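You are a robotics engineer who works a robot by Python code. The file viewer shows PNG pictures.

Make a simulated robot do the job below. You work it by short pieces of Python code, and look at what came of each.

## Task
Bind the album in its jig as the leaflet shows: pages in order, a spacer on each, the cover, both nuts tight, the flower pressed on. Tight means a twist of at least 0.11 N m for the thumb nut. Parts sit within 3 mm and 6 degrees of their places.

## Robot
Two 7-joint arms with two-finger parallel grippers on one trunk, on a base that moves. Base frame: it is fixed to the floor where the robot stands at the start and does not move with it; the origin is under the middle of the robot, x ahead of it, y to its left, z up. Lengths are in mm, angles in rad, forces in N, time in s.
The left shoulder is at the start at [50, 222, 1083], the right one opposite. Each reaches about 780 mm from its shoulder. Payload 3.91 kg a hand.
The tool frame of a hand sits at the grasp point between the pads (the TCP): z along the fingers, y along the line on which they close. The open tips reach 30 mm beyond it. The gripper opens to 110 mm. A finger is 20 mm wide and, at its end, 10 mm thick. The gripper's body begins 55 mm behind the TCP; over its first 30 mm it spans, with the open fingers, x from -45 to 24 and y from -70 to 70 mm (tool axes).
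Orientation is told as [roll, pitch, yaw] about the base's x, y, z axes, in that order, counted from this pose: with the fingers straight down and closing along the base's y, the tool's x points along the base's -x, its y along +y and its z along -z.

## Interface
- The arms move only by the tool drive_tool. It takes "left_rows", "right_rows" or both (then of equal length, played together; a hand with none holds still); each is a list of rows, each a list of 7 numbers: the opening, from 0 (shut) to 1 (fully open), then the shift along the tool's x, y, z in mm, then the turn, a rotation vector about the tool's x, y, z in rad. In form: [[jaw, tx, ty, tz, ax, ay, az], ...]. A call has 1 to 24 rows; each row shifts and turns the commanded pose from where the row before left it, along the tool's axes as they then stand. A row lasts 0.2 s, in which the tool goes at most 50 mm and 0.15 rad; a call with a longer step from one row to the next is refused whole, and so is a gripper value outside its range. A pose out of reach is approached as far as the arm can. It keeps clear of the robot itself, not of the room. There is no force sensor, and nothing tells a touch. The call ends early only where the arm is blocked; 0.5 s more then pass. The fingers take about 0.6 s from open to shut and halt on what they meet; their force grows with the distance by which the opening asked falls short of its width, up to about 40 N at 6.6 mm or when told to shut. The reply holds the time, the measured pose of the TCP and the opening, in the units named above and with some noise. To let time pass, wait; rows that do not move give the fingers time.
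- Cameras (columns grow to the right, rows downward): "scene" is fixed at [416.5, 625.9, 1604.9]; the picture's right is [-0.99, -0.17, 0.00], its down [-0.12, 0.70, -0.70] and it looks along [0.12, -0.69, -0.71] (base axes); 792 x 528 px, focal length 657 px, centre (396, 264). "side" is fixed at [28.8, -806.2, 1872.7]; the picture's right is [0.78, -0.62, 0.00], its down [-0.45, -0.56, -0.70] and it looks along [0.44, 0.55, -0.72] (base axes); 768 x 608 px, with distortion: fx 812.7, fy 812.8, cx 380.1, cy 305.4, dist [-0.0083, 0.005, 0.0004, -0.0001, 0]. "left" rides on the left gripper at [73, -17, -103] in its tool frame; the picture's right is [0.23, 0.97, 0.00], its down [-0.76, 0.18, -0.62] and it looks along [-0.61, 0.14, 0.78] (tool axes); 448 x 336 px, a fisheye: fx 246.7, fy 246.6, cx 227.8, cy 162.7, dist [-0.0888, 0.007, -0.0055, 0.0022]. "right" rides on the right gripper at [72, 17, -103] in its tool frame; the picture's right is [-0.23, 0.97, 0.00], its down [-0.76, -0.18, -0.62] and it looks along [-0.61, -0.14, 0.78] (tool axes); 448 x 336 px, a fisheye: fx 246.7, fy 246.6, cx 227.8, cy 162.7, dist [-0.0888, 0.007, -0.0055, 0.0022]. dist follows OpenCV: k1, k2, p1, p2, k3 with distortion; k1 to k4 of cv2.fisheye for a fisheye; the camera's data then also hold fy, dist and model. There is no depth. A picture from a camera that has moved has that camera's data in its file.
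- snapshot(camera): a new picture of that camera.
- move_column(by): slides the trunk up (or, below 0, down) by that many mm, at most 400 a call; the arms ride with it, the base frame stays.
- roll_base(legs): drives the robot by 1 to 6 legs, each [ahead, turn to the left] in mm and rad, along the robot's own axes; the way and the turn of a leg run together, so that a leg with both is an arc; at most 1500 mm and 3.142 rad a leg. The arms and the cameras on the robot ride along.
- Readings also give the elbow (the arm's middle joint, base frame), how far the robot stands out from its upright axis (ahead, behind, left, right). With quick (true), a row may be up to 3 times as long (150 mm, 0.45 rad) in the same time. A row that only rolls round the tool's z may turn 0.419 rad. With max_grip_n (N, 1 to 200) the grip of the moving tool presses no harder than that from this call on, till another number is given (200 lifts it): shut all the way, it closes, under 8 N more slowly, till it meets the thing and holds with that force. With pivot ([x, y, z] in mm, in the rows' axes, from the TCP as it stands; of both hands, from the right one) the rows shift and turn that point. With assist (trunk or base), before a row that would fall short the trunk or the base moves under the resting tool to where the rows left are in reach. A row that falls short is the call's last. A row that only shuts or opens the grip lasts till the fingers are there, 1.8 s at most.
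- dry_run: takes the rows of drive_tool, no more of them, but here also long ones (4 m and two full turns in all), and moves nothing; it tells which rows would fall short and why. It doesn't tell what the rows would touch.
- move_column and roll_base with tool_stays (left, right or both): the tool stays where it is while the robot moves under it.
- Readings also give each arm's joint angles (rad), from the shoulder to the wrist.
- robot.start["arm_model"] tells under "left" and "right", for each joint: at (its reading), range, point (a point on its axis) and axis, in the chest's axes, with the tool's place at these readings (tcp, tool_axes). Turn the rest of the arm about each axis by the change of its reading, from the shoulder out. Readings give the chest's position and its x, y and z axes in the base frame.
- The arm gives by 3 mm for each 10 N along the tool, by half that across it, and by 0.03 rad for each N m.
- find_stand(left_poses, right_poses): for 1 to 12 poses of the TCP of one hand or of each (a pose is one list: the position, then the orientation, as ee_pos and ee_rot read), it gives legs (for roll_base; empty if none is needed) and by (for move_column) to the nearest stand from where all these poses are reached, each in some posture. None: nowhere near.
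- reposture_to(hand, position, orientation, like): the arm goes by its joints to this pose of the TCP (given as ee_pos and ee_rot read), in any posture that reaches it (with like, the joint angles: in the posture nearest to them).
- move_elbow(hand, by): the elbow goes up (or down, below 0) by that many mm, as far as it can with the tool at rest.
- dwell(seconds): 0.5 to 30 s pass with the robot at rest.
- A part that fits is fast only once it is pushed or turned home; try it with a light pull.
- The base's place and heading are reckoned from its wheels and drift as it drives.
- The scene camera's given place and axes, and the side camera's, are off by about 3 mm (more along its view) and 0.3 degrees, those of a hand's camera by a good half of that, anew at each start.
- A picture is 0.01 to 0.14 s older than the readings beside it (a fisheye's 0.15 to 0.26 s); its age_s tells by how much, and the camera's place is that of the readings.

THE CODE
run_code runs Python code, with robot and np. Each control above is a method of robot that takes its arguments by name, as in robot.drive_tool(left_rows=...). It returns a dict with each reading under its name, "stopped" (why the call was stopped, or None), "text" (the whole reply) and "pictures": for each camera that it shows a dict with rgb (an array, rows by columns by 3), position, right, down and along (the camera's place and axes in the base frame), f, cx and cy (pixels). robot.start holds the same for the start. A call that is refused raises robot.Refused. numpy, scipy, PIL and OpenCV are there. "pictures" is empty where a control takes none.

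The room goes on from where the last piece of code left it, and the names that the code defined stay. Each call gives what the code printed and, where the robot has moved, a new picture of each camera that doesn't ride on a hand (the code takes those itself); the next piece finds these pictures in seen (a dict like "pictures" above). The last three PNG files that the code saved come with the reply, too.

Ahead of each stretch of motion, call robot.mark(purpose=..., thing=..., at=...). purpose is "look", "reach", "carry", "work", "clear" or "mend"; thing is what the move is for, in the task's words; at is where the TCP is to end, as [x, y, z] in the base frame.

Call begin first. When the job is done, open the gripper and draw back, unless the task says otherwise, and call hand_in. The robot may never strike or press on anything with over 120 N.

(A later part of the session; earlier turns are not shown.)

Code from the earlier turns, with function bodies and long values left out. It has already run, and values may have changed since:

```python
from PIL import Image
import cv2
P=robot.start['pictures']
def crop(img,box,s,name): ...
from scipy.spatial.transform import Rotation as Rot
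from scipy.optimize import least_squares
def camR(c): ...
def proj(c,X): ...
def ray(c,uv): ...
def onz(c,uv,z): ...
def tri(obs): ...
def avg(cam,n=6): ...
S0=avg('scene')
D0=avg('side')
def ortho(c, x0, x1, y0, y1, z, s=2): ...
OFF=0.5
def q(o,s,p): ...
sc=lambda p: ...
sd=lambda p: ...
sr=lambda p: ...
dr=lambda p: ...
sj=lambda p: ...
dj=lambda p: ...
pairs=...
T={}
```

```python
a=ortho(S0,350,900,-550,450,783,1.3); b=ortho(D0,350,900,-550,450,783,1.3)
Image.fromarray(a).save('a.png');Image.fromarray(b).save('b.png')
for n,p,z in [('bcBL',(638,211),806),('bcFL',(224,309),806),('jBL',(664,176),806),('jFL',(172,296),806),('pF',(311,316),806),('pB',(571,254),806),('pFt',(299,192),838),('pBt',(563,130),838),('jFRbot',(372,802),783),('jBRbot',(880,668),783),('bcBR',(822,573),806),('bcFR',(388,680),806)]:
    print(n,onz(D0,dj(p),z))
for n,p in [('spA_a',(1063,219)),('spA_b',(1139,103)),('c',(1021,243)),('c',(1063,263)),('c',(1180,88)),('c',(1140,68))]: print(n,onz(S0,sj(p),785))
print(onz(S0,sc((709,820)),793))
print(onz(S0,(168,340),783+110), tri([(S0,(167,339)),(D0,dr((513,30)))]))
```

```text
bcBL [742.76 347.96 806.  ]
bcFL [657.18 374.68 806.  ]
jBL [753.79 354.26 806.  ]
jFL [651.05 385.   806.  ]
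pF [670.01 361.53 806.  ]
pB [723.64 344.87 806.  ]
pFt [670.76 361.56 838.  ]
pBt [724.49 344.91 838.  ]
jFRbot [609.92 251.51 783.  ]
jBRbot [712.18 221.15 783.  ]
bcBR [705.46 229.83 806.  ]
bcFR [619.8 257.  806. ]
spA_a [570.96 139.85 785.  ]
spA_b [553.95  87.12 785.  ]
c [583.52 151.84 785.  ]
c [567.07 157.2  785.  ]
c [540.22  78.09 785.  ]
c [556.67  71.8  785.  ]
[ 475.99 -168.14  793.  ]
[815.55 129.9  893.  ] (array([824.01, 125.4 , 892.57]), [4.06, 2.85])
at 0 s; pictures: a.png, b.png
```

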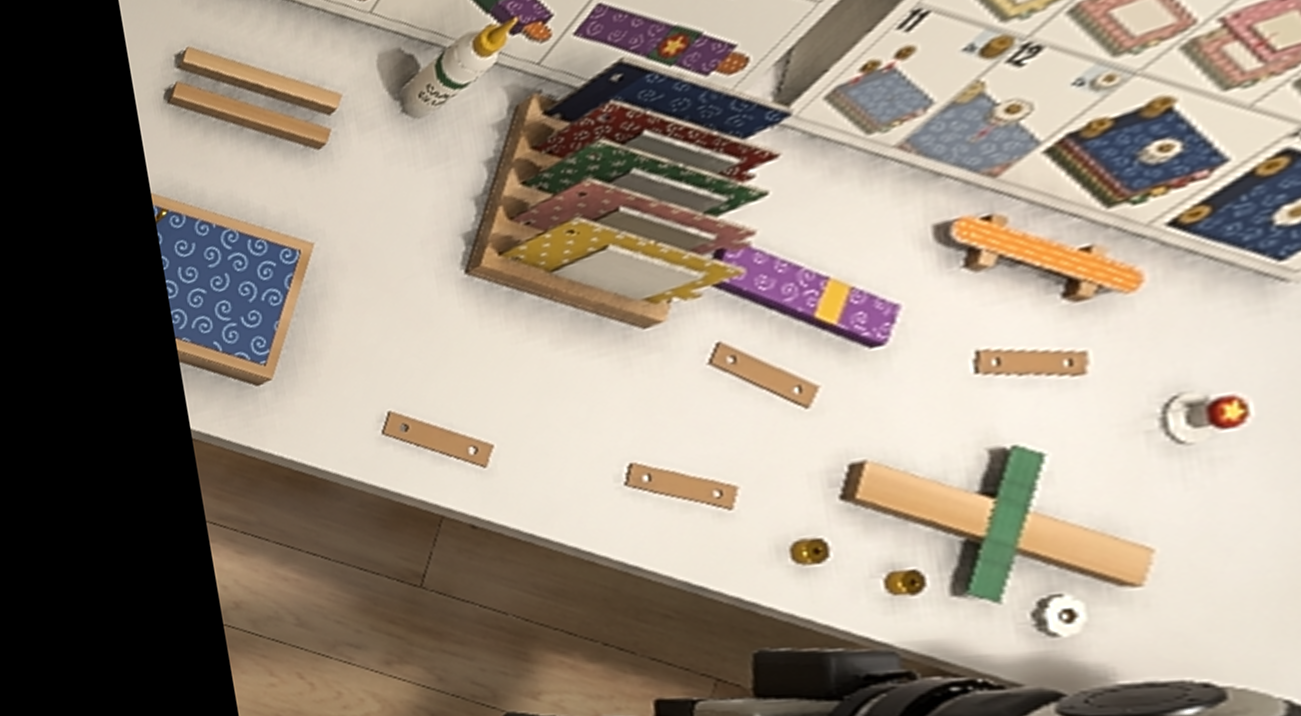

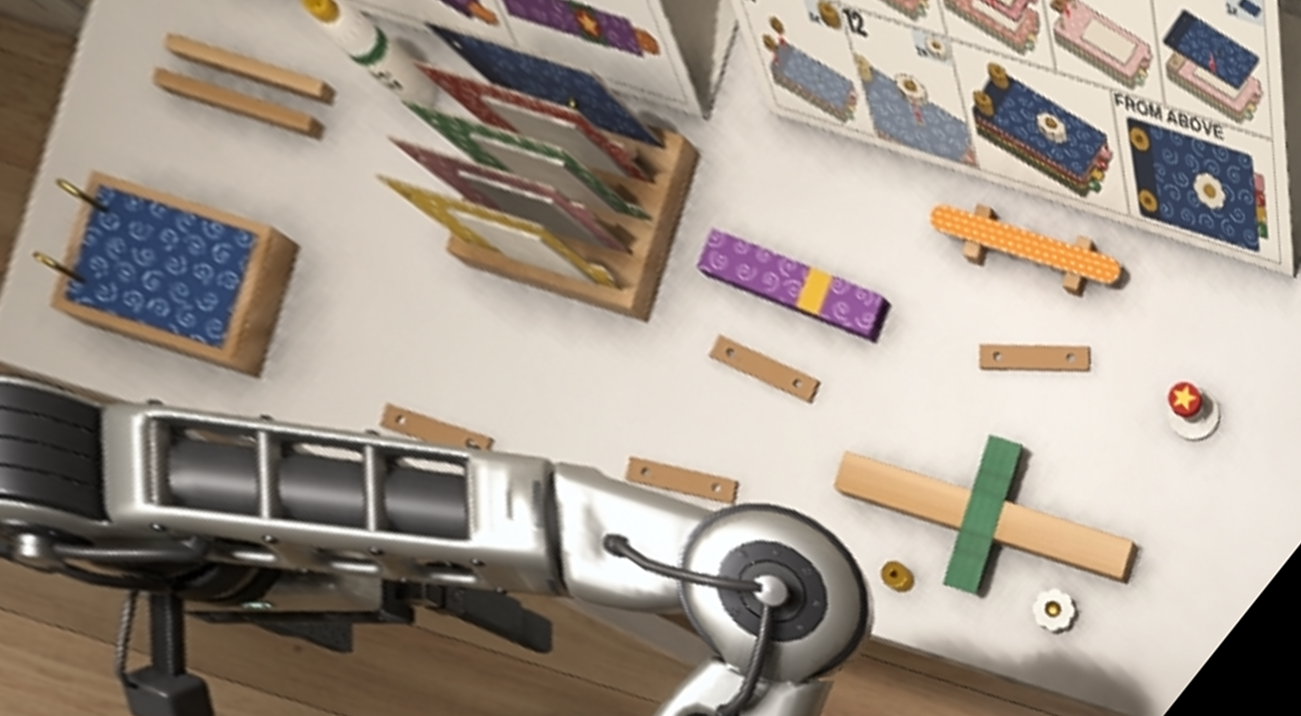

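```python
crop(S0['rgb'],(560,200,792,528),4,'a.png')
crop(D0['rgb'],(0,380,330,608),4,'b.png')
th=np.radians(-17.0)
U=np.array([np.cos(th),np.sin(th),0]);V=np.array([-np.sin(th),np.cos(th),0]);Z=np.array([0,0,1.])
def uv(X): X=np.asarray(X,float); return np.array([X@U,X@V,X[2]])
def W(u,v,z): return u*U+v*V+z*Z
for k,X in T.items(): print(k,uv(X))
for p in [(318,527),(400,382),(497,219)]: print('edge',uv(onz(S0,p,783)))
for p in [(229,204),(388,167),(393,607)]: print('edge',uv(onz(D0,p,783)))
L0=avg('left',3);R0=avg('right',3)
print('leg',uv(onz(L0,(779/3,238/3),0)),uv(onz(R0,(1008/3,197/3),0)),uv(onz(R0,(199/3,182/3),0)))
# leaflets
for n,a,b in [('alb_TL',(146,110),(587,195)),('alb_TR',(293,5),(758,382)),('alb_BR',(363,137),(618,521)),('alb_BL',(247,255),(491,330)),('belly_TR',(135,128),(563,180))]:
    X,e=tri([(S0,a),(D0,b)]);print(n,uv(X),e)
print(uv(onz(D0,(469,313),783)),uv(onz(S0,(53,486),783)))
print(uv(tri([(S0,(167,339)),(D0,dr((513,30)))])[0]))
```

```text
spB_a [525.11 111.85 785.1 ]
spB_b [529.15  55.71 784.66]
spC_a [631.45  75.17 784.87]
spC_b [623.87  19.38 784.87]
spD_a [ 689.31 -120.6   783.66]
spD_b [ 705.05 -174.43  783.12]
nut2 [504.3  -99.24 792.82]
flower [ 515.11 -221.56  790.98]
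star [ 691.78 -277.16  805.68]
bar1 [582.37 -37.82 792.83]
bar2 [552.7  -37.83 794.39]
bar3 [ 580.67 -266.1   793.87]
g1 [ 625.61 -139.47  794.91]
g2 [ 507.   -139.25  794.57]
g3 [ 508.04 -164.03  794.74]
g4 [ 626.28 -164.65  794.8 ]
yel_L [645.29 276.58 878.33]
yel_R [644.99 157.3  877.18]
pink_L [673.84 277.67 876.5 ]
pink_R [673.35 157.15 876.97]
grn_L [701.64 277.51 875.84]
grn_R [701.02 157.1  877.53]
red_L [730.28 277.69 875.2 ]
red_R [729.18 156.49 876.44]
cov_L [759.89 278.02 875.  ]
cov_R [759.23 156.22 875.46]
phY_L [643.91 239.65 858.88]
phY_R [643.26 171.84 859.48]
rack_FL [635.5  290.   799.84]
rack_FR [635.77 145.13 801.19]
jig_BR [612.61 416.99 806.17]
jig_FR [506.48 416.97 805.51]
bc_BR [604.53 424.74 805.76]
bc_FR [514.19 425.02 806.49]
postB_top [587.23 537.85 837.7 ]
edge [457.02 456.18 783.  ]
edge [461.08 214.76 783.  ]
edge [ 459.79 -195.07  783.  ]
edge [464.4  627.45 783.  ]
edge [829.66 625.78 783.  ]
edge [ 457.34 -318.7   783.  ]
leg [503.11 572.65   0.  ] [503.29 576.63   0.  ] [ 501.59 -896.77    0.  ]
alb_TL [ 964.99   97.96 1044.91] [2.2, 1.98]
alb_TR [ 964.33 -322.6  1044.66] [1.48, 2.13]
alb_BR [ 817.04 -320.17  781.78] [0.96, 1.39]
alb_BL [820.73  95.97 783.74] [1.37, 1.31]
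belly_TR [ 946.02  144.61 1046.5 ] [3.28, 2.8]
[799.96 148.63 783.  ] [797.77 565.58 783.  ]
[751.34 360.84 892.57]
at 0 s; pictures: a.png, b.png
```

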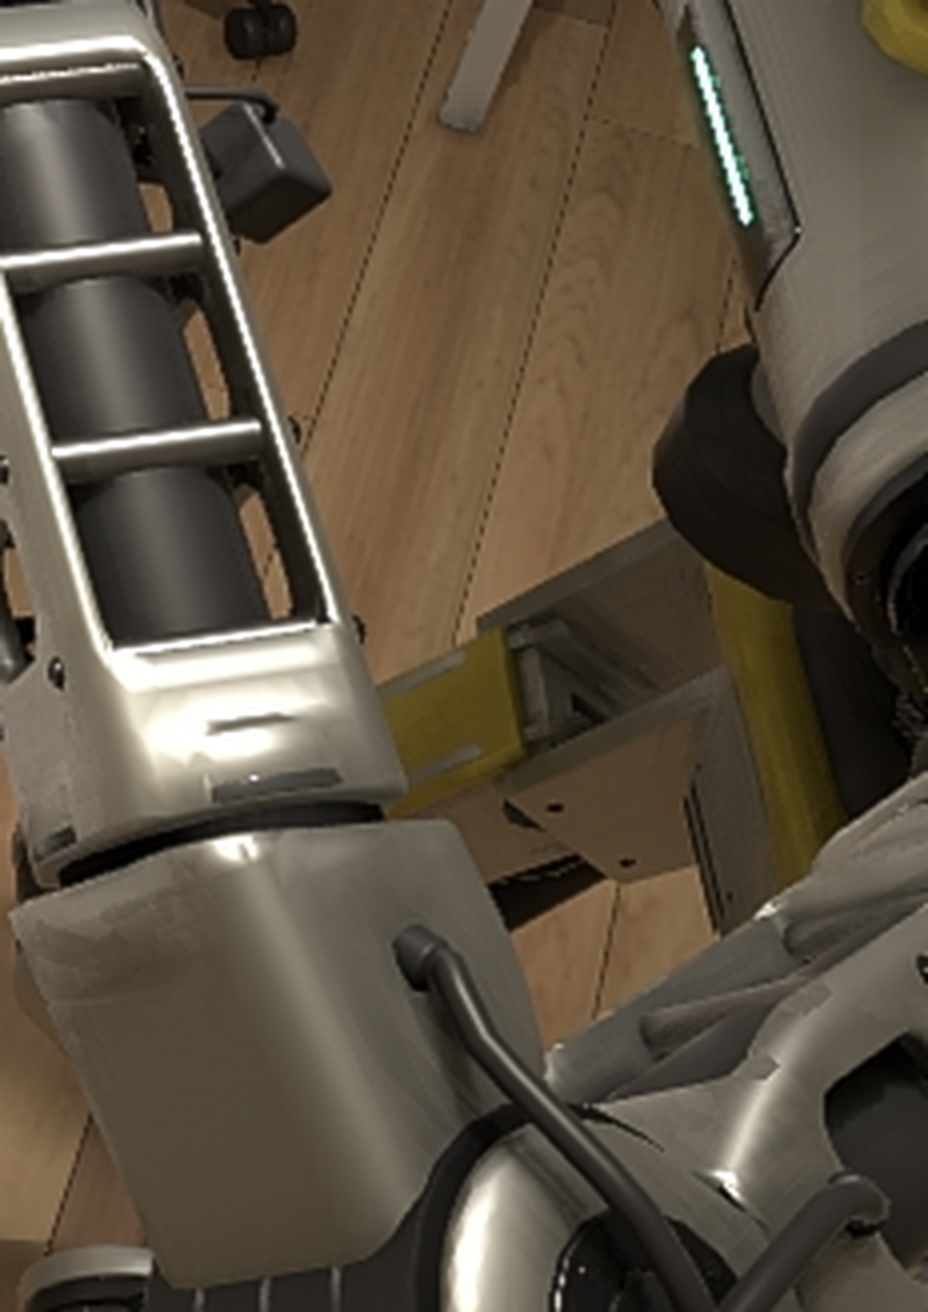

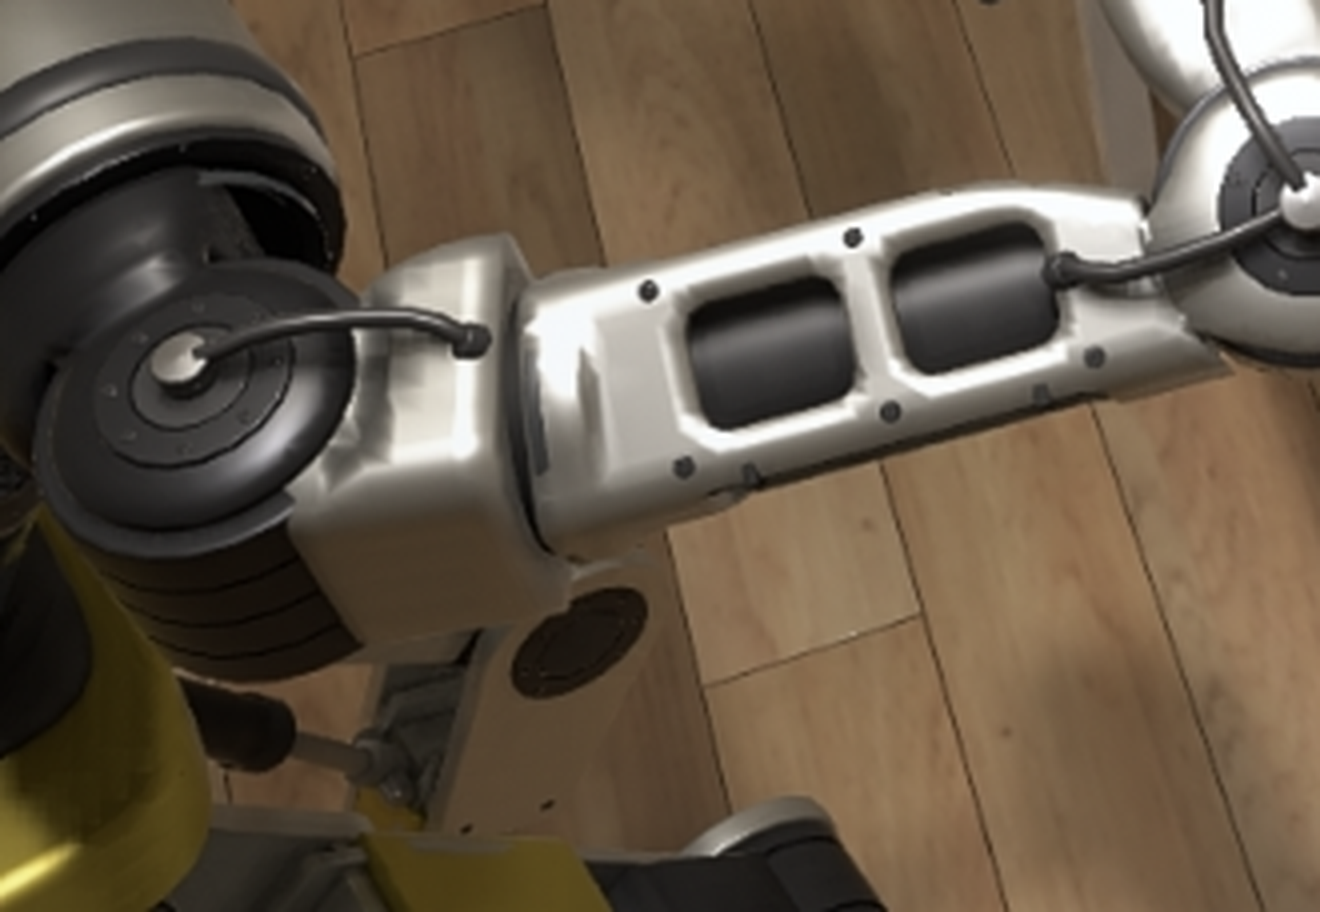

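```python
def ony(c,p,y):
    d=ray(c,p); return c['position']+d*(y-c['position'][1])/d[1]
print('knee',ony(D0,(145,540),-70),ony(D0,(162,520),-70))
print('chest light',ony(S0,(734,212),0),ony(S0,(747,255),0))
print('hip',ony(S0,(723,318),0),'thigh top',ony(S0,(741,366),70),ony(S0,(680,357),-70),ony(S0,(690,395),70))
print('wheelR',onz(D0,(190,582),200),onz(D0,(190,582),150),'wheelL',onz(S0,(580,515),200))
AM=robot.start['arm_model']
def fk(h,qq,full=False):
    m=AM[h]; R=np.eye(3); t=np.zeros(3); pts=[];axs=[]
    for i in range(7):
        a=np.array(m['axis'][i]);a/=np.linalg.norm(a);p=np.array(m['point'][i])
        pts.append(R@p+t);axs.append(R@a)
        Ri=Rot.from_rotvec(a*(qq[i]-m['at'][i])).as_matrix()
        t=R@(p-Ri@p)+t; R=R@Ri
    P_=R@np.array(m['tcp'])+t; Rt=R@np.array(m['tool_axes']).T
    return (P_,Rt,np.array(pts),np.array(axs)) if full else (P_,Rt)
R00=np.diag([-1.,1,-1])
def e2R(e): return Rot.from_euler('xyz',e).as_matrix()@R00
def R2e(R): return Rot.from_matrix(R@R00.T).as_euler('xyz')
def down(yawdeg): return Rot.from_euler('z',np.radians(yawdeg)+th).as_matrix()@R00   # yaw relative to table frame
for h in ['left','right']:
    r=robot.find_stand(**{h+'_poses':[list(W(563,505,838))+list(R2e(down(-90)))]}); print(r['text'])
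r=robot.find_stand(left_poses=[list(W(563,505,838))+list(R2e(down(-90)))],right_poses=[list(W(760,200,892))+list(R2e(down(-90))),list(W(697,-148,813))+list(R2e(down(-90))),list(W(515,-221,813))+list(R2e(down(0))),list(W(591,541,870))+list(R2e(down(0)))]); print(r['text'])
```

```text
knee [132.81 -70.   678.2 ] [168.31 -70.   702.17]
chest light [ 129.41    0.   1111.13] [  92.29    0.   1048.04]
hip [ 80.64   0.   932.16] thigh top [ 67.75  70.   923.07] [ 73.83 -70.   754.02] [106.68  70.   847.72]
wheelR [204.59  74.3  200.  ] [209.85 100.61 150.  ] wheelL [122.51 -47.   200.  ]
legs: [[225.0, 0.0]]
by: 0.0
legs: [[0.0, 0.785], [318.2, 0.0], [0.0, -0.524]]
by: 0.0
legs: [[0.0, 0.644], [375.0, 0.0], [0.0, -0.382]]
by: 0.0
at 0 s; pictures: scene, side
```

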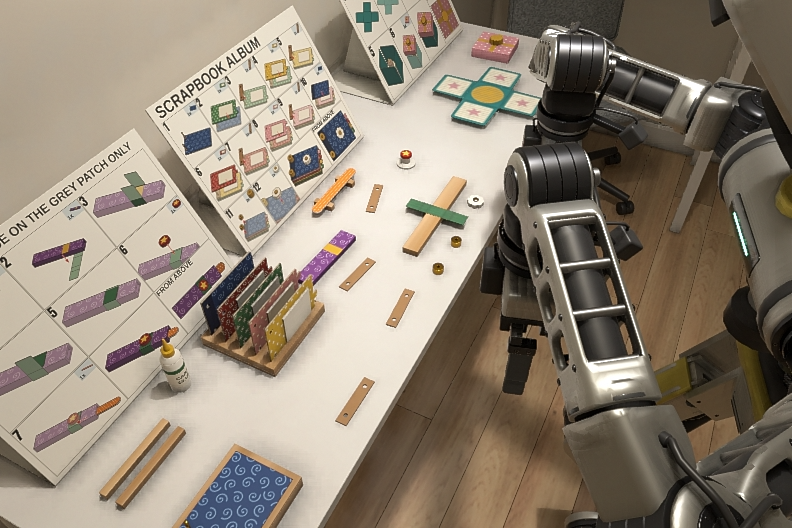

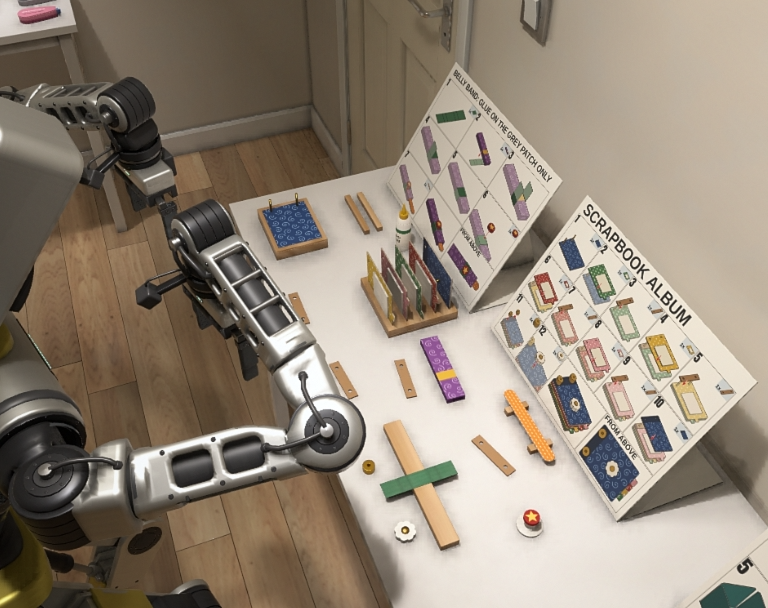

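```python
from PIL import ImageDraw
def overlay(c,pts,box=None,s=2,name='a.png',lines=(),labels=None,gam=1.0):
    img=(255*(c['rgb']/255.)**gam).astype(np.uint8)
    if box is None: box=(0,0,img.shape[1],img.shape[0])
    im=Image.fromarray(img).crop(box); im=im.resize((int(im.width*s),int(im.height*s)),Image.BICUBIC); d=ImageDraw.Draw(im)
    f=lambda X:(proj(c,X)-box[:2])*s
    for i,X in enumerate(pts):
        x,y=f(X); d.line([x-5,y,x+5,y],fill=(255,0,0)); d.line([x,y-5,x,y+5],fill=(255,0,0))
        if labels: d.text((x+4,y+2),labels[i],fill=(0,255,0))
    for L in lines:
        L=np.array(L,float); Q=np.concatenate([np.linspace(L[i],L[i+1],8) for i in range(len(L)-1)])
        d.line([tuple(p) for p in f(Q)],fill=(0,255,255))
    im.save(name)
g=[(x,y,0) for x in range(-200,401,100) for y in range(-400,401,100)]
overlay(S0,g,(450,150,792,528),3,'a.png',labels=[f'{p[0]},{p[1]}' for p in g],gam=.7)
overlay(D0,g,(0,300,400,608),3,'b.png',labels=[f'{p[0]},{p[1]}' for p in g],gam=.7)
def ik(h,P_,R,q0,w=0.02):
    lo,hi=np.array(AM[h]['range']).T
    def f(x):
        p,r=fk(h,x); return np.r_[(p-P_)/100,Rot.from_matrix(r@R.T).as_rotvec()*2,w*(x-q0)]
    s=least_squares(f,np.clip(q0,lo+.031,hi-.031),bounds=(lo+.03,hi-.03)); p,r=fk(h,s.x)
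    return s.x,np.linalg.norm(p-P_),np.linalg.norm(Rot.from_matrix(r@R.T).as_rotvec())
def tochest(P_,R,stand):
    u,v,hd,z=stand; Rb=Rot.from_euler('z',th+np.radians(hd)).as_matrix(); return Rb.T@(P_-W(u,v,z)),Rb.T@R
for stand in [(215,340,0,1083),(215,320,15,1083),(215,300,30,1083)]:
    print(stand)
    for n,h,p,yw in [('jigL','left',(563,505,838),270),('cover','right',(760,200,892),-90),('coverup','right',(760,200,992),-90),('spD','right',(697,-148,813),-90),('flower','right',(515,-221,813),0),('farpostR','right',(591,541,870),180),('spA','right',(504,272,813),-90)]:
        q0=np.array(AM[h]['at']); q0[6]=0
        Pc,Rc=tochest(W(*p),down(yw),stand)
        best=min([ik(h,Pc,Rc,np.r_[q0[:6],a],0.005) for a in (-2,0,2)],key=lambda t:t[1]); 
        wr=Pc-Rc[:,2]*190; print(' ',n,best[0],round(best[1],1),'wrist dist',round(np.linalg.norm(wr-np.array(AM[h]['point'][1]))))
```

```text
(215, 340, 0, 1083)
  jigL [ 1.39  0.87 -1.57  2.17 -1.75  1.52  2.88] 0.0 wrist dist 308
  cover [ 1.41  0.42 -1.29  1.23 -1.78  1.72 -0.8 ] 0.0 wrist dist 502
  coverup [ 1.61  0.39 -1.27  1.16 -1.67  1.87 -0.81] 0.0 wrist dist 511
  spD [ 1.21  1.1  -1.28  1.15 -1.7   1.47 -1.54] 0.0 wrist dist 513
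  flower [-0.1   1.94 -0.59  1.64 -1.16  0.9   2.97] 0.0 wrist dist 429
  farpostR [ 1.5  -0.37 -1.57  1.08 -1.64  1.53  1.45] 6.9 wrist dist 535
  spA [ 1.17  0.53 -1.5   2.22 -1.92  1.67  0.09] 0.0 wrist dist 295
(215, 320, 15, 1083)
  jigL [ 1.42  0.57 -1.59  1.94 -1.72  1.52  2.68] 0.0 wrist dist 364
  cover [ 1.32  0.81 -1.2   1.55 -1.75  1.75 -0.61] 0.0 wrist dist 447
  coverup [ 1.53  0.77 -1.18  1.49 -1.63  1.93 -0.61] 0.0 wrist dist 458
  spD [ 1.21  1.56 -1.47  1.43 -1.54  1.31 -1.44] 0.0 wrist dist 468
  flower [ 0.82  2.12 -1.54  1.78 -1.28  0.9   2.97] 0.0 wrist dist 399
  farpostR [ 1.37 -0.15 -1.39  1.23 -1.83  1.7   1.6 ] 0.0 wrist dist 502
  spA [ 1.1   0.74 -1.45  2.39 -1.96  1.68  0.3 ] 0.0 wrist dist 252
(215, 300, 30, 1083)
  jigL [ 1.46  0.28 -1.62  1.69 -1.69  1.51  2.46] 0.0 wrist dist 420
  cover [ 1.31  1.22 -1.25  1.8  -1.64  1.66 -0.49] 0.0 wrist dist 396
  coverup [ 1.48  1.16 -1.13  1.74 -1.55  1.93 -0.47] 0.0 wrist dist 409
  spD [ 1.39  1.98 -1.74  1.59 -1.5   1.23 -1.45] 0.0 wrist dist 439
  flower [ 0.91  2.42 -1.87  1.99 -1.57  0.71 -2.97] 17.1 wrist dist 391
  farpostR [ 1.31  0.13 -1.31  1.45 -1.86  1.76  1.78] 0.0 wrist dist 465
  spA [ 0.54  0.79 -0.9   2.48 -2.09  1.98  0.3 ] 9.8 wrist dist 210
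at 0 s; pictures: a.png, b.png
```

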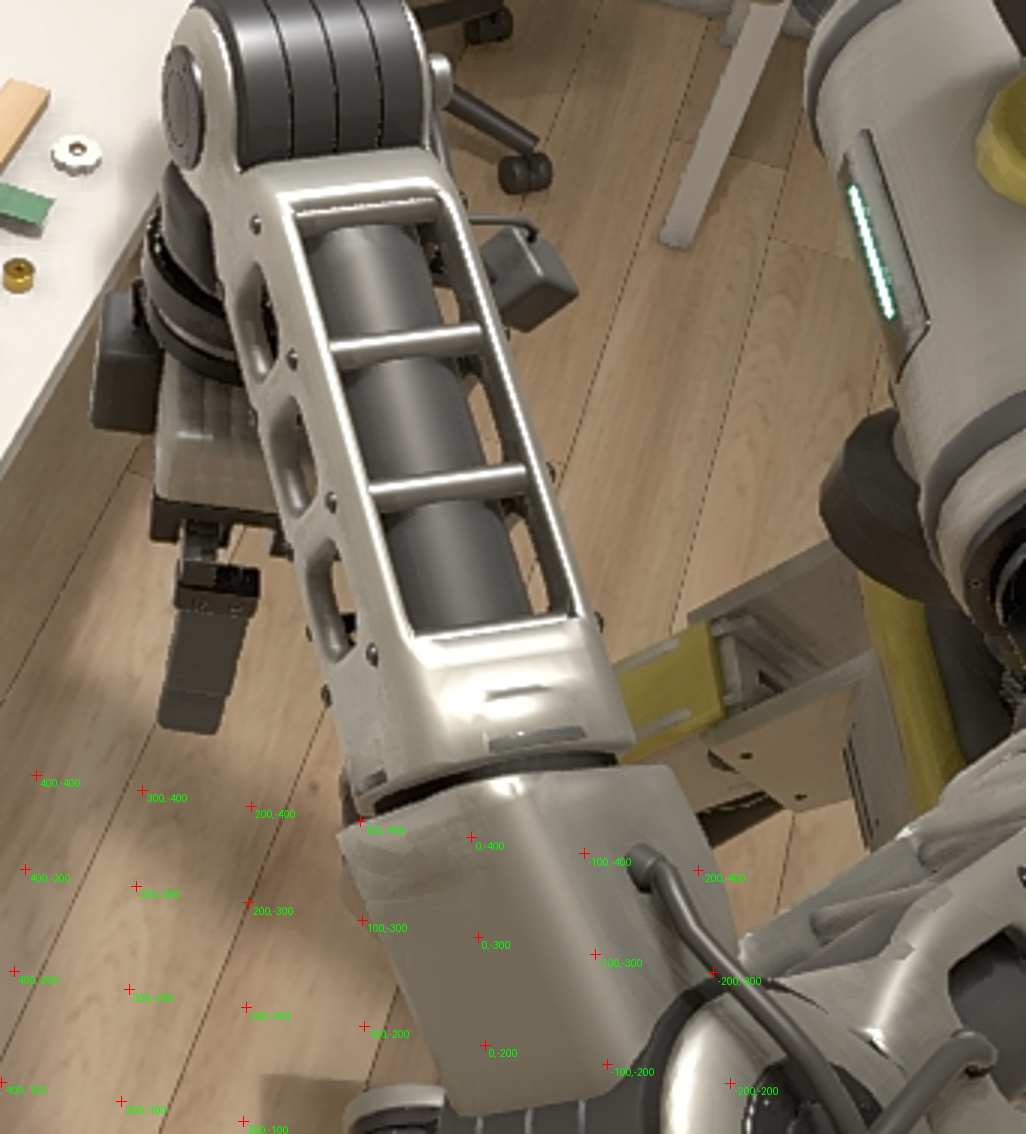

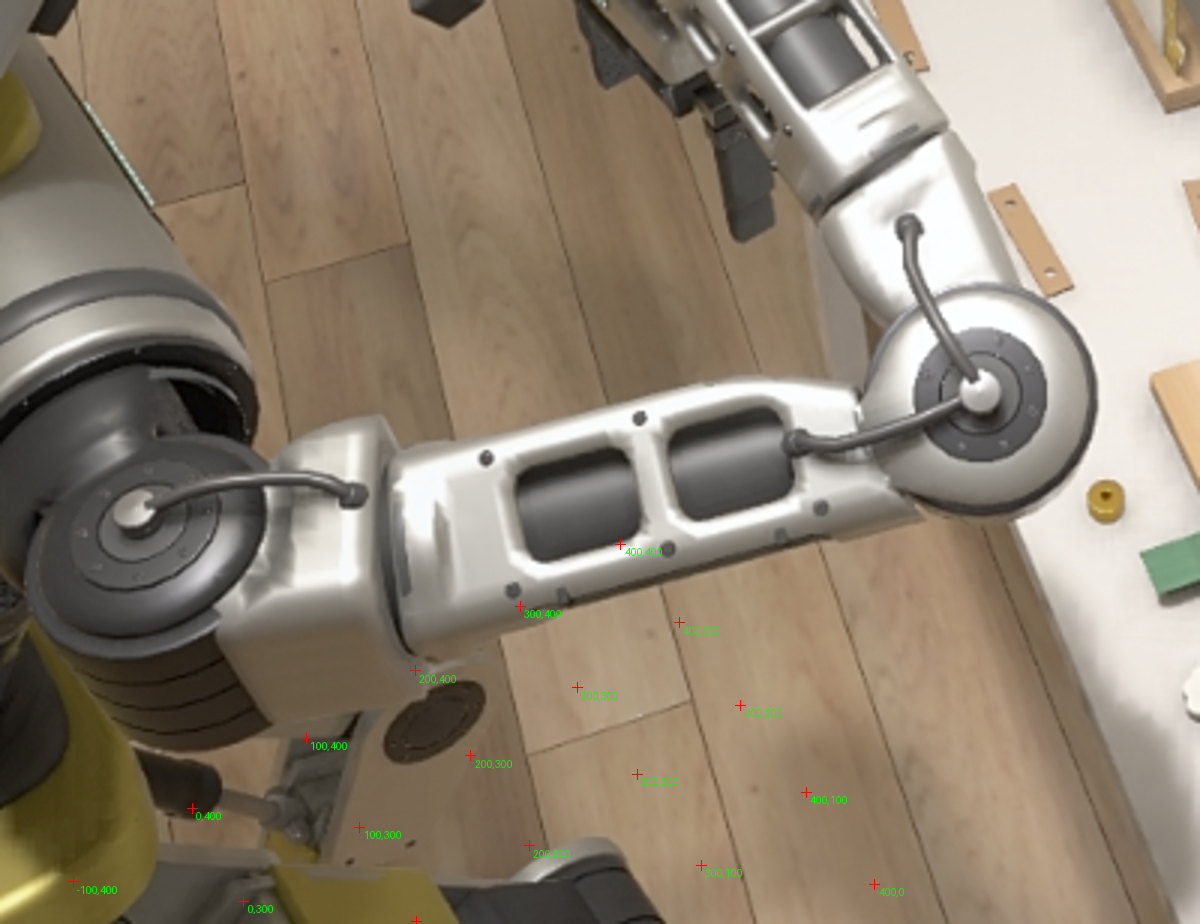

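```python
rs=[robot.snapshot(camera='left') for _ in range(12)]
print(rs[0].keys()); print(rs[0]['text'])
for k in ['left_ee_pos','left_ee_rot','left_joint angles','left_opening','right_ee_pos','robot x, y, heading','chest position']:
    if k in rs[0]:
        a=np.array([r[k] for r in rs]); print(k,np.round(a.mean(0),4).tolist(),np.round(a.std(0),4).tolist())
a=np.array([r['pictures']['left']['position'] for r in rs]);print(a.mean(0),a.std(0))
a=np.array([r['pictures']['left']['along'] for r in rs]);print(a.mean(0).tolist(),a.std(0).tolist())
print('other table leg',uv(onz(D0,(124,229),0)),'wall',uv(onz(D0,(250,145),0)),uv(onz(D0,(318,133),0)))
def Rhand(x,z):
    x=np.array(x,float);z=np.array(z,float);return np.array([x,np.cross(z,x),z]).T
RH=Rhand(U,V)
for stand in [(200,320,18,1083),(195,330,15,1083)]:
    print(stand,W(*stand[:2],0))
    for n,h,p,R,q7 in [('jigL','left',(563,505,838),down(270),2),('hoL','left',(575,470,980),down(180),1),('waitL','left',(480,720,1000),down(225),1),('hoR','right',(540,410,955),RH,0),('cover','right',(760,200,892),down(-90),-1),('spD','right',(697,-148,813),down(-90+16),-1),('spA','right',(504,272,813),down(-90),0),('spJig','right',(563,541,840),down(-180),1),('flower','right',(515,-221,813),down(-120),-1),('farpostR','right',(591,541,870),down(180),1)]:
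        q0=np.array(AM[h]['at']); q0[6]=q7
        Pc,Rc=tochest(W(*p),R,stand)
        best=ik(h,Pc,Rc,q0,0.005); el=fk(h,best[0],True)[2][3]
        wr=Pc-Rc[:,2]*190; print(' ',n,best[0],round(best[1],1),'wrist dist',round(np.linalg.norm(wr-np.array(AM[h]['point'][1]))),el)
```

```text
dict_keys(['stopped', 'text', 'taken', 'pictures'])
taken
[ 292.4  156.  1176.6] [0. 0. 0.]
[0.6079999999999999, 0.14009999999999997, -0.7815] [1.1102230246251565e-16, 2.7755575615628914e-17, 0.0]
other table leg [ 227.33 1625.17    0.  ] wall [ 779.07 1962.4    -0.  ] [1058.45 1942.94    0.  ]
(200, 320, 18, 1083) [284.82 247.54   0.  ]
  jigL [ 1.44  0.47 -1.6   1.82 -1.71  1.52  2.61] 0.0 wrist dist 390 [321.44 340.29 -36.7 ]
  hoL [ 1.72  0.34 -1.46  1.72 -1.41  1.71  1.08] 0.0 wrist dist 413 [333.37 303.76  44.97]
  waitL [ 1.75  1.14 -1.42  1.94 -1.38  1.83  1.3 ] 0.0 wrist dist 363 [188.22 484.98  28.56]
  hoR [ 0.75  1.01 -1.19  2.3  -0.94  0.05  0.4 ] 0.0 wrist dist 275 [ 174.14 -463.56 -123.66]
  cover [ 1.35  0.87 -1.25  1.53 -1.72  1.71 -0.63] 0.0 wrist dist 450 [ 252.2  -437.92  -39.2 ]
  spD [ 1.22  1.6  -1.5   1.39 -1.51  1.29 -1.75] 0.0 wrist dist 475 [  61.2  -520.23   -2.65]
  spA [ 1.09  0.82 -1.43  2.39 -1.95  1.66  0.28] 0.0 wrist dist 252 [ 244.43 -426.32  -97.4 ]
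  spJig [ 1.34 -0.07 -1.46  1.32 -1.82  1.63  1.69] 0.0 wrist dist 487 [ 338.04 -180.47  -65.18]
  flower [ 1.48  2.19 -1.81  1.75 -1.57  1.26 -1.18] 0.0 wrist dist 406 [-106.19 -476.11    9.49]
  farpostR [ 1.41 -0.07 -1.43  1.24 -1.77  1.66  1.61] 0.0 wrist dist 500 [ 342.19 -181.51  -43.88]
(195, 330, 15, 1083) [282.96 258.57   0.  ]
  jigL [ 1.43  0.51 -1.59  1.85 -1.71  1.52  2.65] 0.0 wrist dist 385 [317.15 349.56 -37.19]
  hoL [ 1.72  0.38 -1.46  1.74 -1.4   1.71  1.12] 0.0 wrist dist 408 [330.62 313.01  44.46]
  waitL [ 1.76  1.2  -1.42  1.99 -1.37  1.84  1.35] 0.0 wrist dist 353 [173.69 492.32  26.62]
  hoR [ 0.71  0.96 -1.12  2.26 -0.99  0.15  0.45] 0.0 wrist dist 286 [ 177.77 -454.76 -136.17]
  cover [ 1.37  0.8  -1.27  1.45 -1.73  1.71 -0.69] 0.0 wrist dist 465 [ 268.23 -421.85  -38.34]
  spD [ 1.19  1.49 -1.43  1.31 -1.54  1.33 -1.78] 0.0 wrist dist 490 [  90.31 -517.43  -13.15]
  spA [ 1.11  0.8  -1.43  2.36 -1.94  1.65  0.21] 0.0 wrist dist 261 [ 249.21 -422.31  -96.06]
  spJig [ 1.35 -0.11 -1.47  1.29 -1.82  1.62  1.64] 0.0 wrist dist 492 [ 336.85 -170.6   -63.31]
  flower [ 1.44  2.08 -1.78  1.7  -1.55  1.24 -1.18] 0.0 wrist dist 417 [ -77.48 -491.54   12.68]
  farpostR [ 1.42 -0.11 -1.44  1.21 -1.76  1.65  1.56] 0.0 wrist dist 505 [ 340.69 -170.25  -41.91]
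at 0 s; pictures: none, as the robot has not moved
```

```python
def simlegs(legs,s=(0,0,0)):
    x,y,h=s
    for d,a in legs:
        c=d if abs(a)<1e-6 else d*np.sin(a/2)/(a/2); x+=c*np.cos(h+a/2);y+=c*np.sin(h+a/2);h+=a
    return np.array([x,y,h])
s=least_squares(lambda p:simlegs([[70,p[0]],[p[1],0],[70,0.01-p[0]]])[:2]-[283,250],[.8,250]).x
legs=[[70,float(s[0])],[float(s[1]),0],[70,float(0.01-s[0])]];print(legs)
robot.mark(purpose='reach',thing='green page in the rack',at=[612,162,1041])
r=robot.roll_base(legs=legs);print(r['text']);last=r
```

```text
[[70, 0.8755962507374445], [250.28138054797896, 0], [70, -0.8655962507374445]]
time: 6.6
left_ee_pos: [651.5, 437.9, 1073.5]
left_ee_rot: [-0.001, 0.0, 0.023]
left_opening: 109.9
left_joint angles: [1.874, 0.791, -1.307, 1.934, -1.178, 1.929, -1.897]
left_elbow: [546.2, 681.5, 1156.3]
right_ee_pos: [622.4, 173.0, 1042.8]
right_ee_rot: [-0.001, 0.0, 0.019]
right_opening: 109.8
right_joint angles: [1.616, 0.499, -1.073, 2.032, -1.283, 2.011, -1.534]
right_elbow: [619.3, -84.5, 1103.8]
trunk travel left (down, up): [-325.0, 157.0]
robot x, y, heading: [293.0, 257.6, 0.02]
stands out: [410.0, 293.0, 486.0, 417.0]
chest position: [291.9, 256.2, 1082.2]
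chest axes: [[0.9998, 0.0196, 0.0], [-0.0196, 0.9998, 0.0001], [0.0, -0.0001, 1.0]]
at 7 s; pictures: scene, side
```

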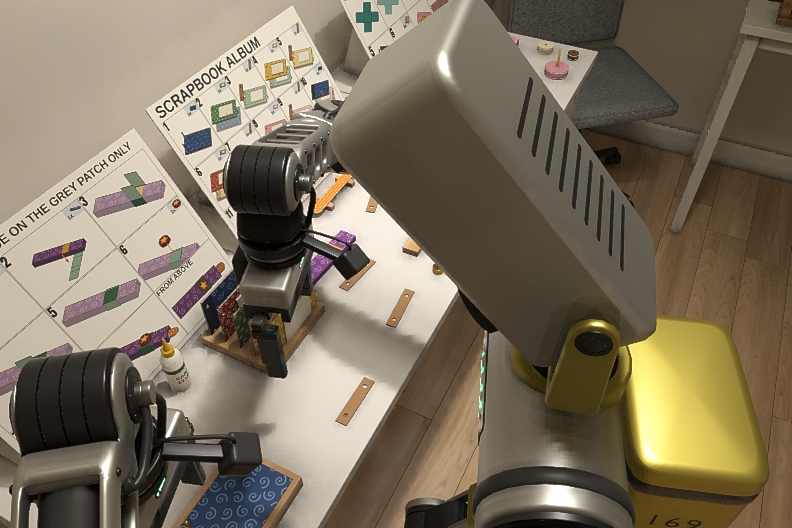

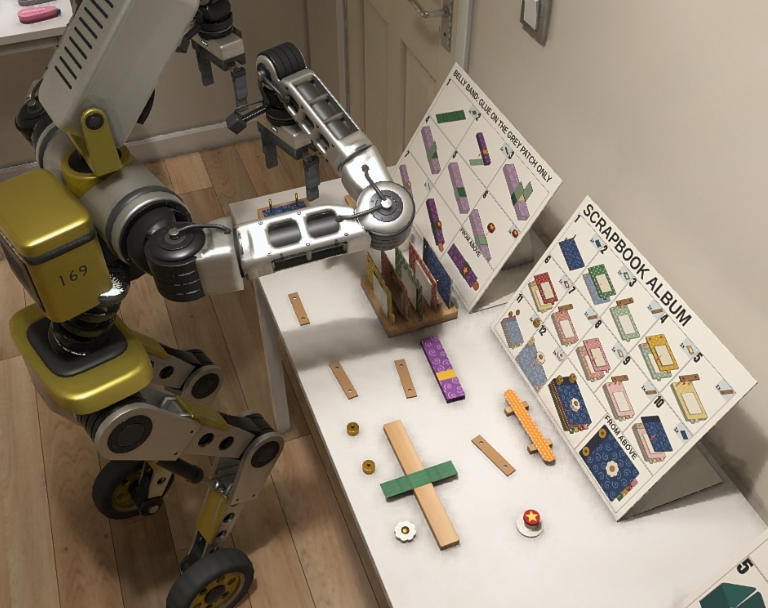

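```python
def rect(u0,u1,v0,v1,z): return [W(u0,v0,z),W(u1,v0,z),W(u1,v1,z),W(u0,v1,z),W(u0,v0,z)]
def model_lines():
    L=[rect(507,614,417,555,806),rect(515,605,425,549,806),[W(535,541,806),W(535,541,838)],[W(591,541,806),W(591,541,838)]]
    for u in (645,673.5,701.5,730,759.5): L.append([W(u,277.5,800),W(u,277.5,877),W(u,157,877),W(u,157,800)])
    return L
HOLES={'A':(onz(S0,sj((1063,219)),785),onz(S0,sj((1139,103)),785)),'B':(T['spB_a'],T['spB_b']),'C':(T['spC_a'],T['spC_b']),'D':(T['spD_a'],T['spD_b'])}
mp=[p for v in HOLES.values() for p in v]
L1=avg('left',4);R1=avg('right',4)
overlay(L1,mp,s=3,name='a.png',lines=model_lines());overlay(R1,mp,s=3,name='b.png',lines=model_lines())
print(L1['position'],R1['position'])
```

```text
[ 581.3  419.  1174.6] [ 548.9  189.  1145.7]
at 7 s; pictures: a.png, b.png
```

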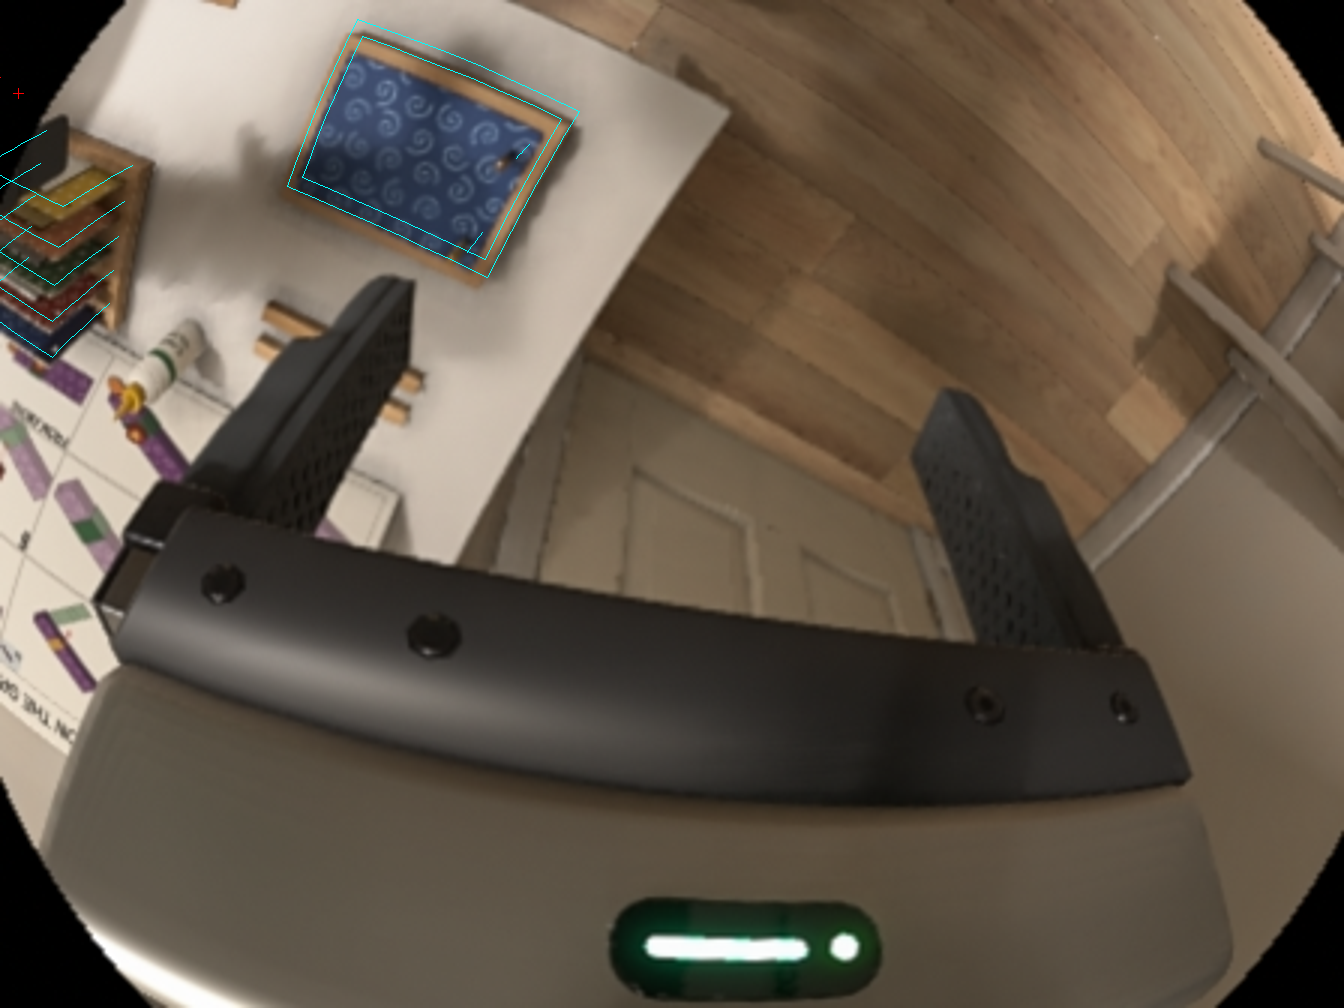

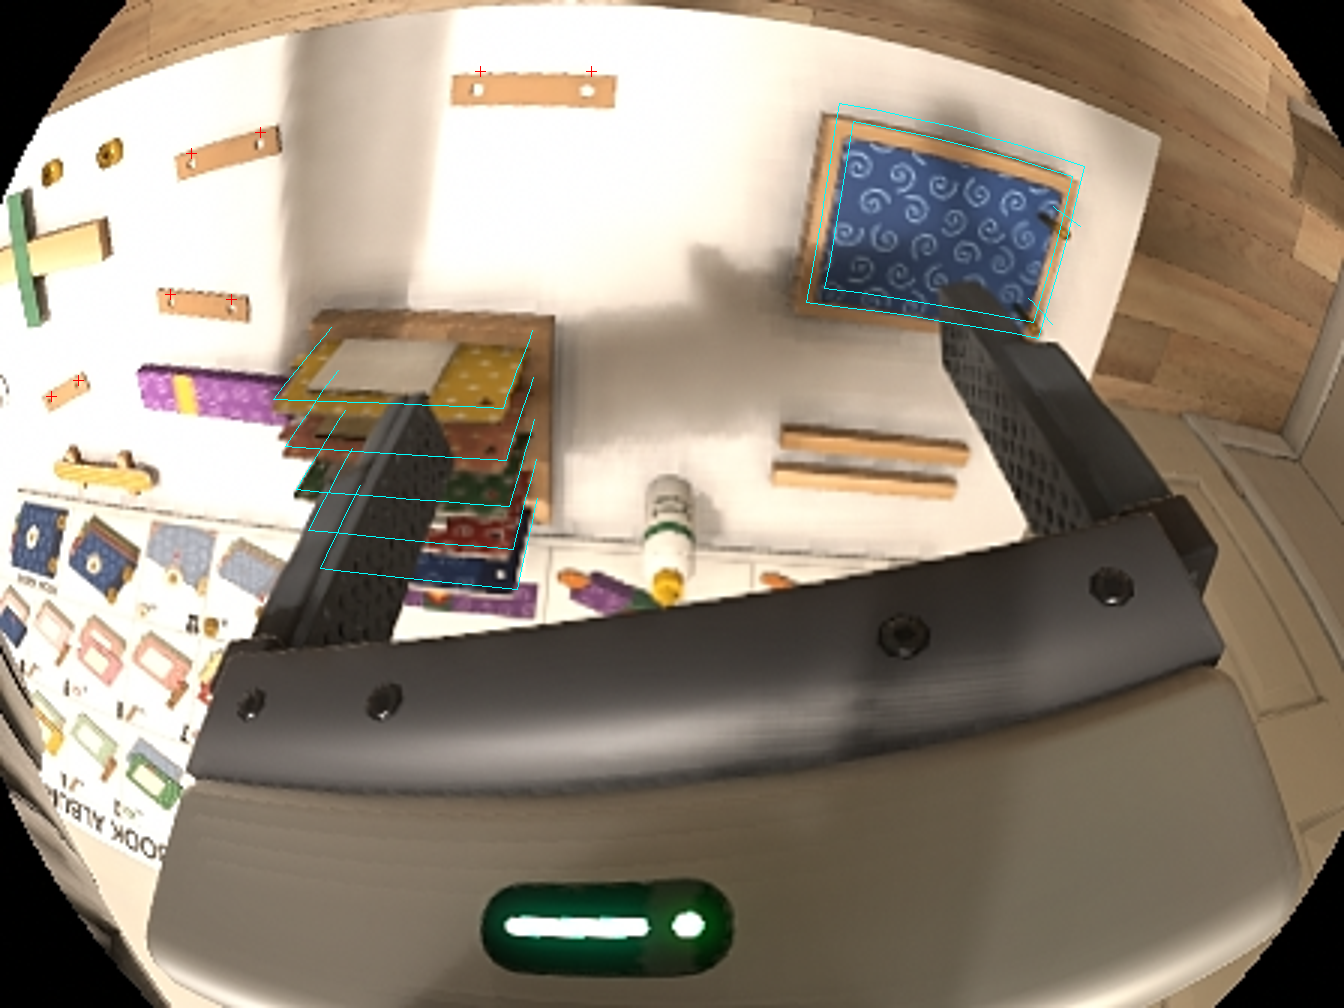

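```python
obs=[(R1,(586,91),HOLES['A'][0]),(R1,(478,90),HOLES['A'][1]),(R1,(260,144),HOLES['B'][0]),(R1,(192,163),HOLES['B'][1]),(R1,(232,308),HOLES['C'][0]),(R1,(171,301),HOLES['C'][1]),
(R1,(843,138),W(515,425,806)),(R1,(1064,191),W(515,549,806)),(R1,(820,304),W(605,425,806)),
(L1,(357,54),W(515,425,806)),(L1,(546,129),W(515,549,806)),(L1,(303,192),W(605,425,806)),(L1,(476,267),W(605,549,806))]
def tf(p,X):
    c=W(560,350,0); return Rot.from_euler('z',p[3]).apply(np.asarray(X)-c)+c+p[:3]
s=least_squares(lambda p:np.concatenate([proj(c,tf(p,X))-np.array(o)/3 for c,o,X in obs]),np.zeros(4))
DT=s.x;print('offset uvz',uv(DT[:3]),np.degrees(DT[3]),s.fun.reshape(-1,2).T)
LOG=[]
def log(r):
    global last
    last=r; LOG.append({k:v for k,v in r.items() if k not in('pictures','text')})
log(last)
def fkW(h,r):
    p,R=fk(h,r[h+'_joint angles']); Rc=np.array(r['chest axes']).T; u_,_,vt=np.linalg.svd(Rc);Rc=u_@vt
    return Rc@p+r['chest position'],Rc@R
CMD={}
for h in ('left','right'):
    p,R=fkW(h,last); print(h,p,last[h+'_ee_pos'],R2e(R)*1000)
    CMD[h]=[(p+last[h+'_ee_pos'])/2,Rot.from_euler('z',0.0205 if h=='left' else 0.0197).as_matrix()@R00,1.0]
def plan(h,wps,win=2.0):
    """wps: (P,R,jaw_mm,mm per row[,rad per row]); returns dense timed path"""
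    P0,R0,j0=CMD[h]; ts=[0];Ps=[P0];Rs=[R0];js=[j0]
    for w in wps:
        P1=Ps[-1] if w[0] is None else np.asarray(w[0],float); R1_=Rs[-1] if w[1] is None else w[1]; j1=js[-1] if w[2] is None else w[2]/110
        ang=np.linalg.norm(Rot.from_matrix(Rs[-1].T@R1_).as_rotvec())
        dt=max(np.linalg.norm(P1-Ps[-1])/w[3],ang/(w[4] if len(w)>4 else 0.142),abs(j1-js[-1])/0.3,0.3)
        ts.append(ts[-1]+dt);Ps.append(P1);Rs.append(R1_);js.append(j1)
    return np.array(ts),np.array(Ps),Rot.from_matrix(np.array(Rs)),np.array(js),win
from scipy.spatial.transform import Slerp
def sample(pl,n=None,delay=0):
    ts,Ps,Rs,js,win=pl; Tt=ts[-1]+win
    m=int(np.ceil(Tt-1e-6)); sl=Slerp(ts,Rs); out=[]
    for i in range(1,(n or m)+1):
        t=np.clip(np.clip(i-delay,0,m)*Tt/m-np.linspace(0,win,11),0,ts[-1])
        out.append((np.array([np.interp(t,ts,Ps[:,k]).mean() for k in range(3)]),sl(t).mean().as_matrix(),float(np.interp(t,ts,js).mean())))
    return out
def torows(h,seq):
    P0,R0,_=CMD[h]; rows=[]
    for P1,R1_,j in seq:
        rows.append([float(np.clip(j,0,1))]+[float(x) for x in R0.T@(P1-P0)]+[float(x) for x in Rot.from_matrix(R0.T@R1_).as_rotvec()]); P0,R0=P1,R1_
    return rows
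def status(hs=('left','right')):
    for h in hs:
        p=np.array(last[h+'_ee_pos']);R=e2R(last[h+'_ee_rot']);pf,Rf=fkW(h,last)
        print(f"{h}: cmd {uv(CMD[h][0])} read-cmd {uv(p-CMD[h][0])} fk-cmd {uv(pf-CMD[h][0])} rot(mrad) {uv(Rot.from_matrix(R@CMD[h][1].T).as_rotvec()*1000).round(0)} open {last[h+'_opening']} q {np.array(last[h+'_joint angles'])} elbow {uv(last[h+'_elbow']).round(0)}")
    print('t',last['time'],'chest',last['chest position'],'stopped',last['stopped'])
def go(left=None,right=None,dry=False,win=2.0,delay={},quiet=False,**kw):
    pls={h:plan(h,w,win) for h,w in (('left',left),('right',right)) if w}
    n=max(int(np.ceil(p[0][-1]+p[4]-1e-6))+delay.get(h,0) for h,p in pls.items())
    seqs={h:sample(p,n,delay.get(h,0)) for h,p in pls.items()}
    if dry:
        print('rows',n)
        k=int(np.ceil(n/24))
        print(robot.dry_run(**{h+'_rows':torows(h,(s_[::-1][::k])[::-1]) for h,s_ in seqs.items()})['text']); return seqs
    k=int(np.ceil(n/24)); cuts=np.linspace(0,n,k+1).round().astype(int)
    for a,b in zip(cuts[:-1],cuts[1:]):
        r=robot.drive_tool(**{h+'_rows':torows(h,s_[a:b]) for h,s_ in seqs.items()},**kw); log(r)
        for h,s_ in seqs.items(): CMD[h]=list(s_[b-1])
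        LOG[-1]['cmd']={h:tuple(CMD[h]) for h in CMD}
        if r['stopped']: print('STOPPED',r['text']); raise RuntimeError('stopped')
    if not quiet: print('rows',n);status(tuple(seqs))
    return r
def jaw(h,mm,**kw):
    r=robot.drive_tool(**{h+'_rows':[[mm/110,0,0,0,0,0,0]]},**kw); log(r); CMD[h][2]=mm/110; LOG[-1]['cmd']={k:tuple(CMD[k]) for k in CMD}; status((h,)); return r
g=tf(DT,W(701.5,195,877));print(uv(g))
dyaw=np.degrees(DT[3])
HOY=205
Rw=[(g+[0,0,30+45],down(-90+dyaw),20,30)]
Lw=[(W(530,560,1060),down(110),110,40),(W(565,480,1040),down(HOY),110,40)]
x=go(left=Lw,right=Rw,dry=True)
```

```text
offset uvz [ 9.56 -2.21 -3.67] -0.2263768058727166 [[ 0.37  0.12  0.58  0.51  0.62  0.6   0.56 -0.42 -1.34 -0.81  1.17 -1.87 -0.2 ]
 [-1.09 -0.98  0.39  0.45  0.51  0.77  0.03 -0.03 -0.55 -1.16  1.29 -1.07  1.13]]
left [ 652.82  436.67 1071.66] [651.5, 437.9, 1073.5] [ 0.52  1.35 20.34]
right [ 622.15  172.1  1041.89] [622.4, 173.0, 1042.8] [ 0.5   0.51 19.99]
[710.45 192.23 873.33]
rows 25
every row is in reach
at 7 s; pictures: scene, side
```

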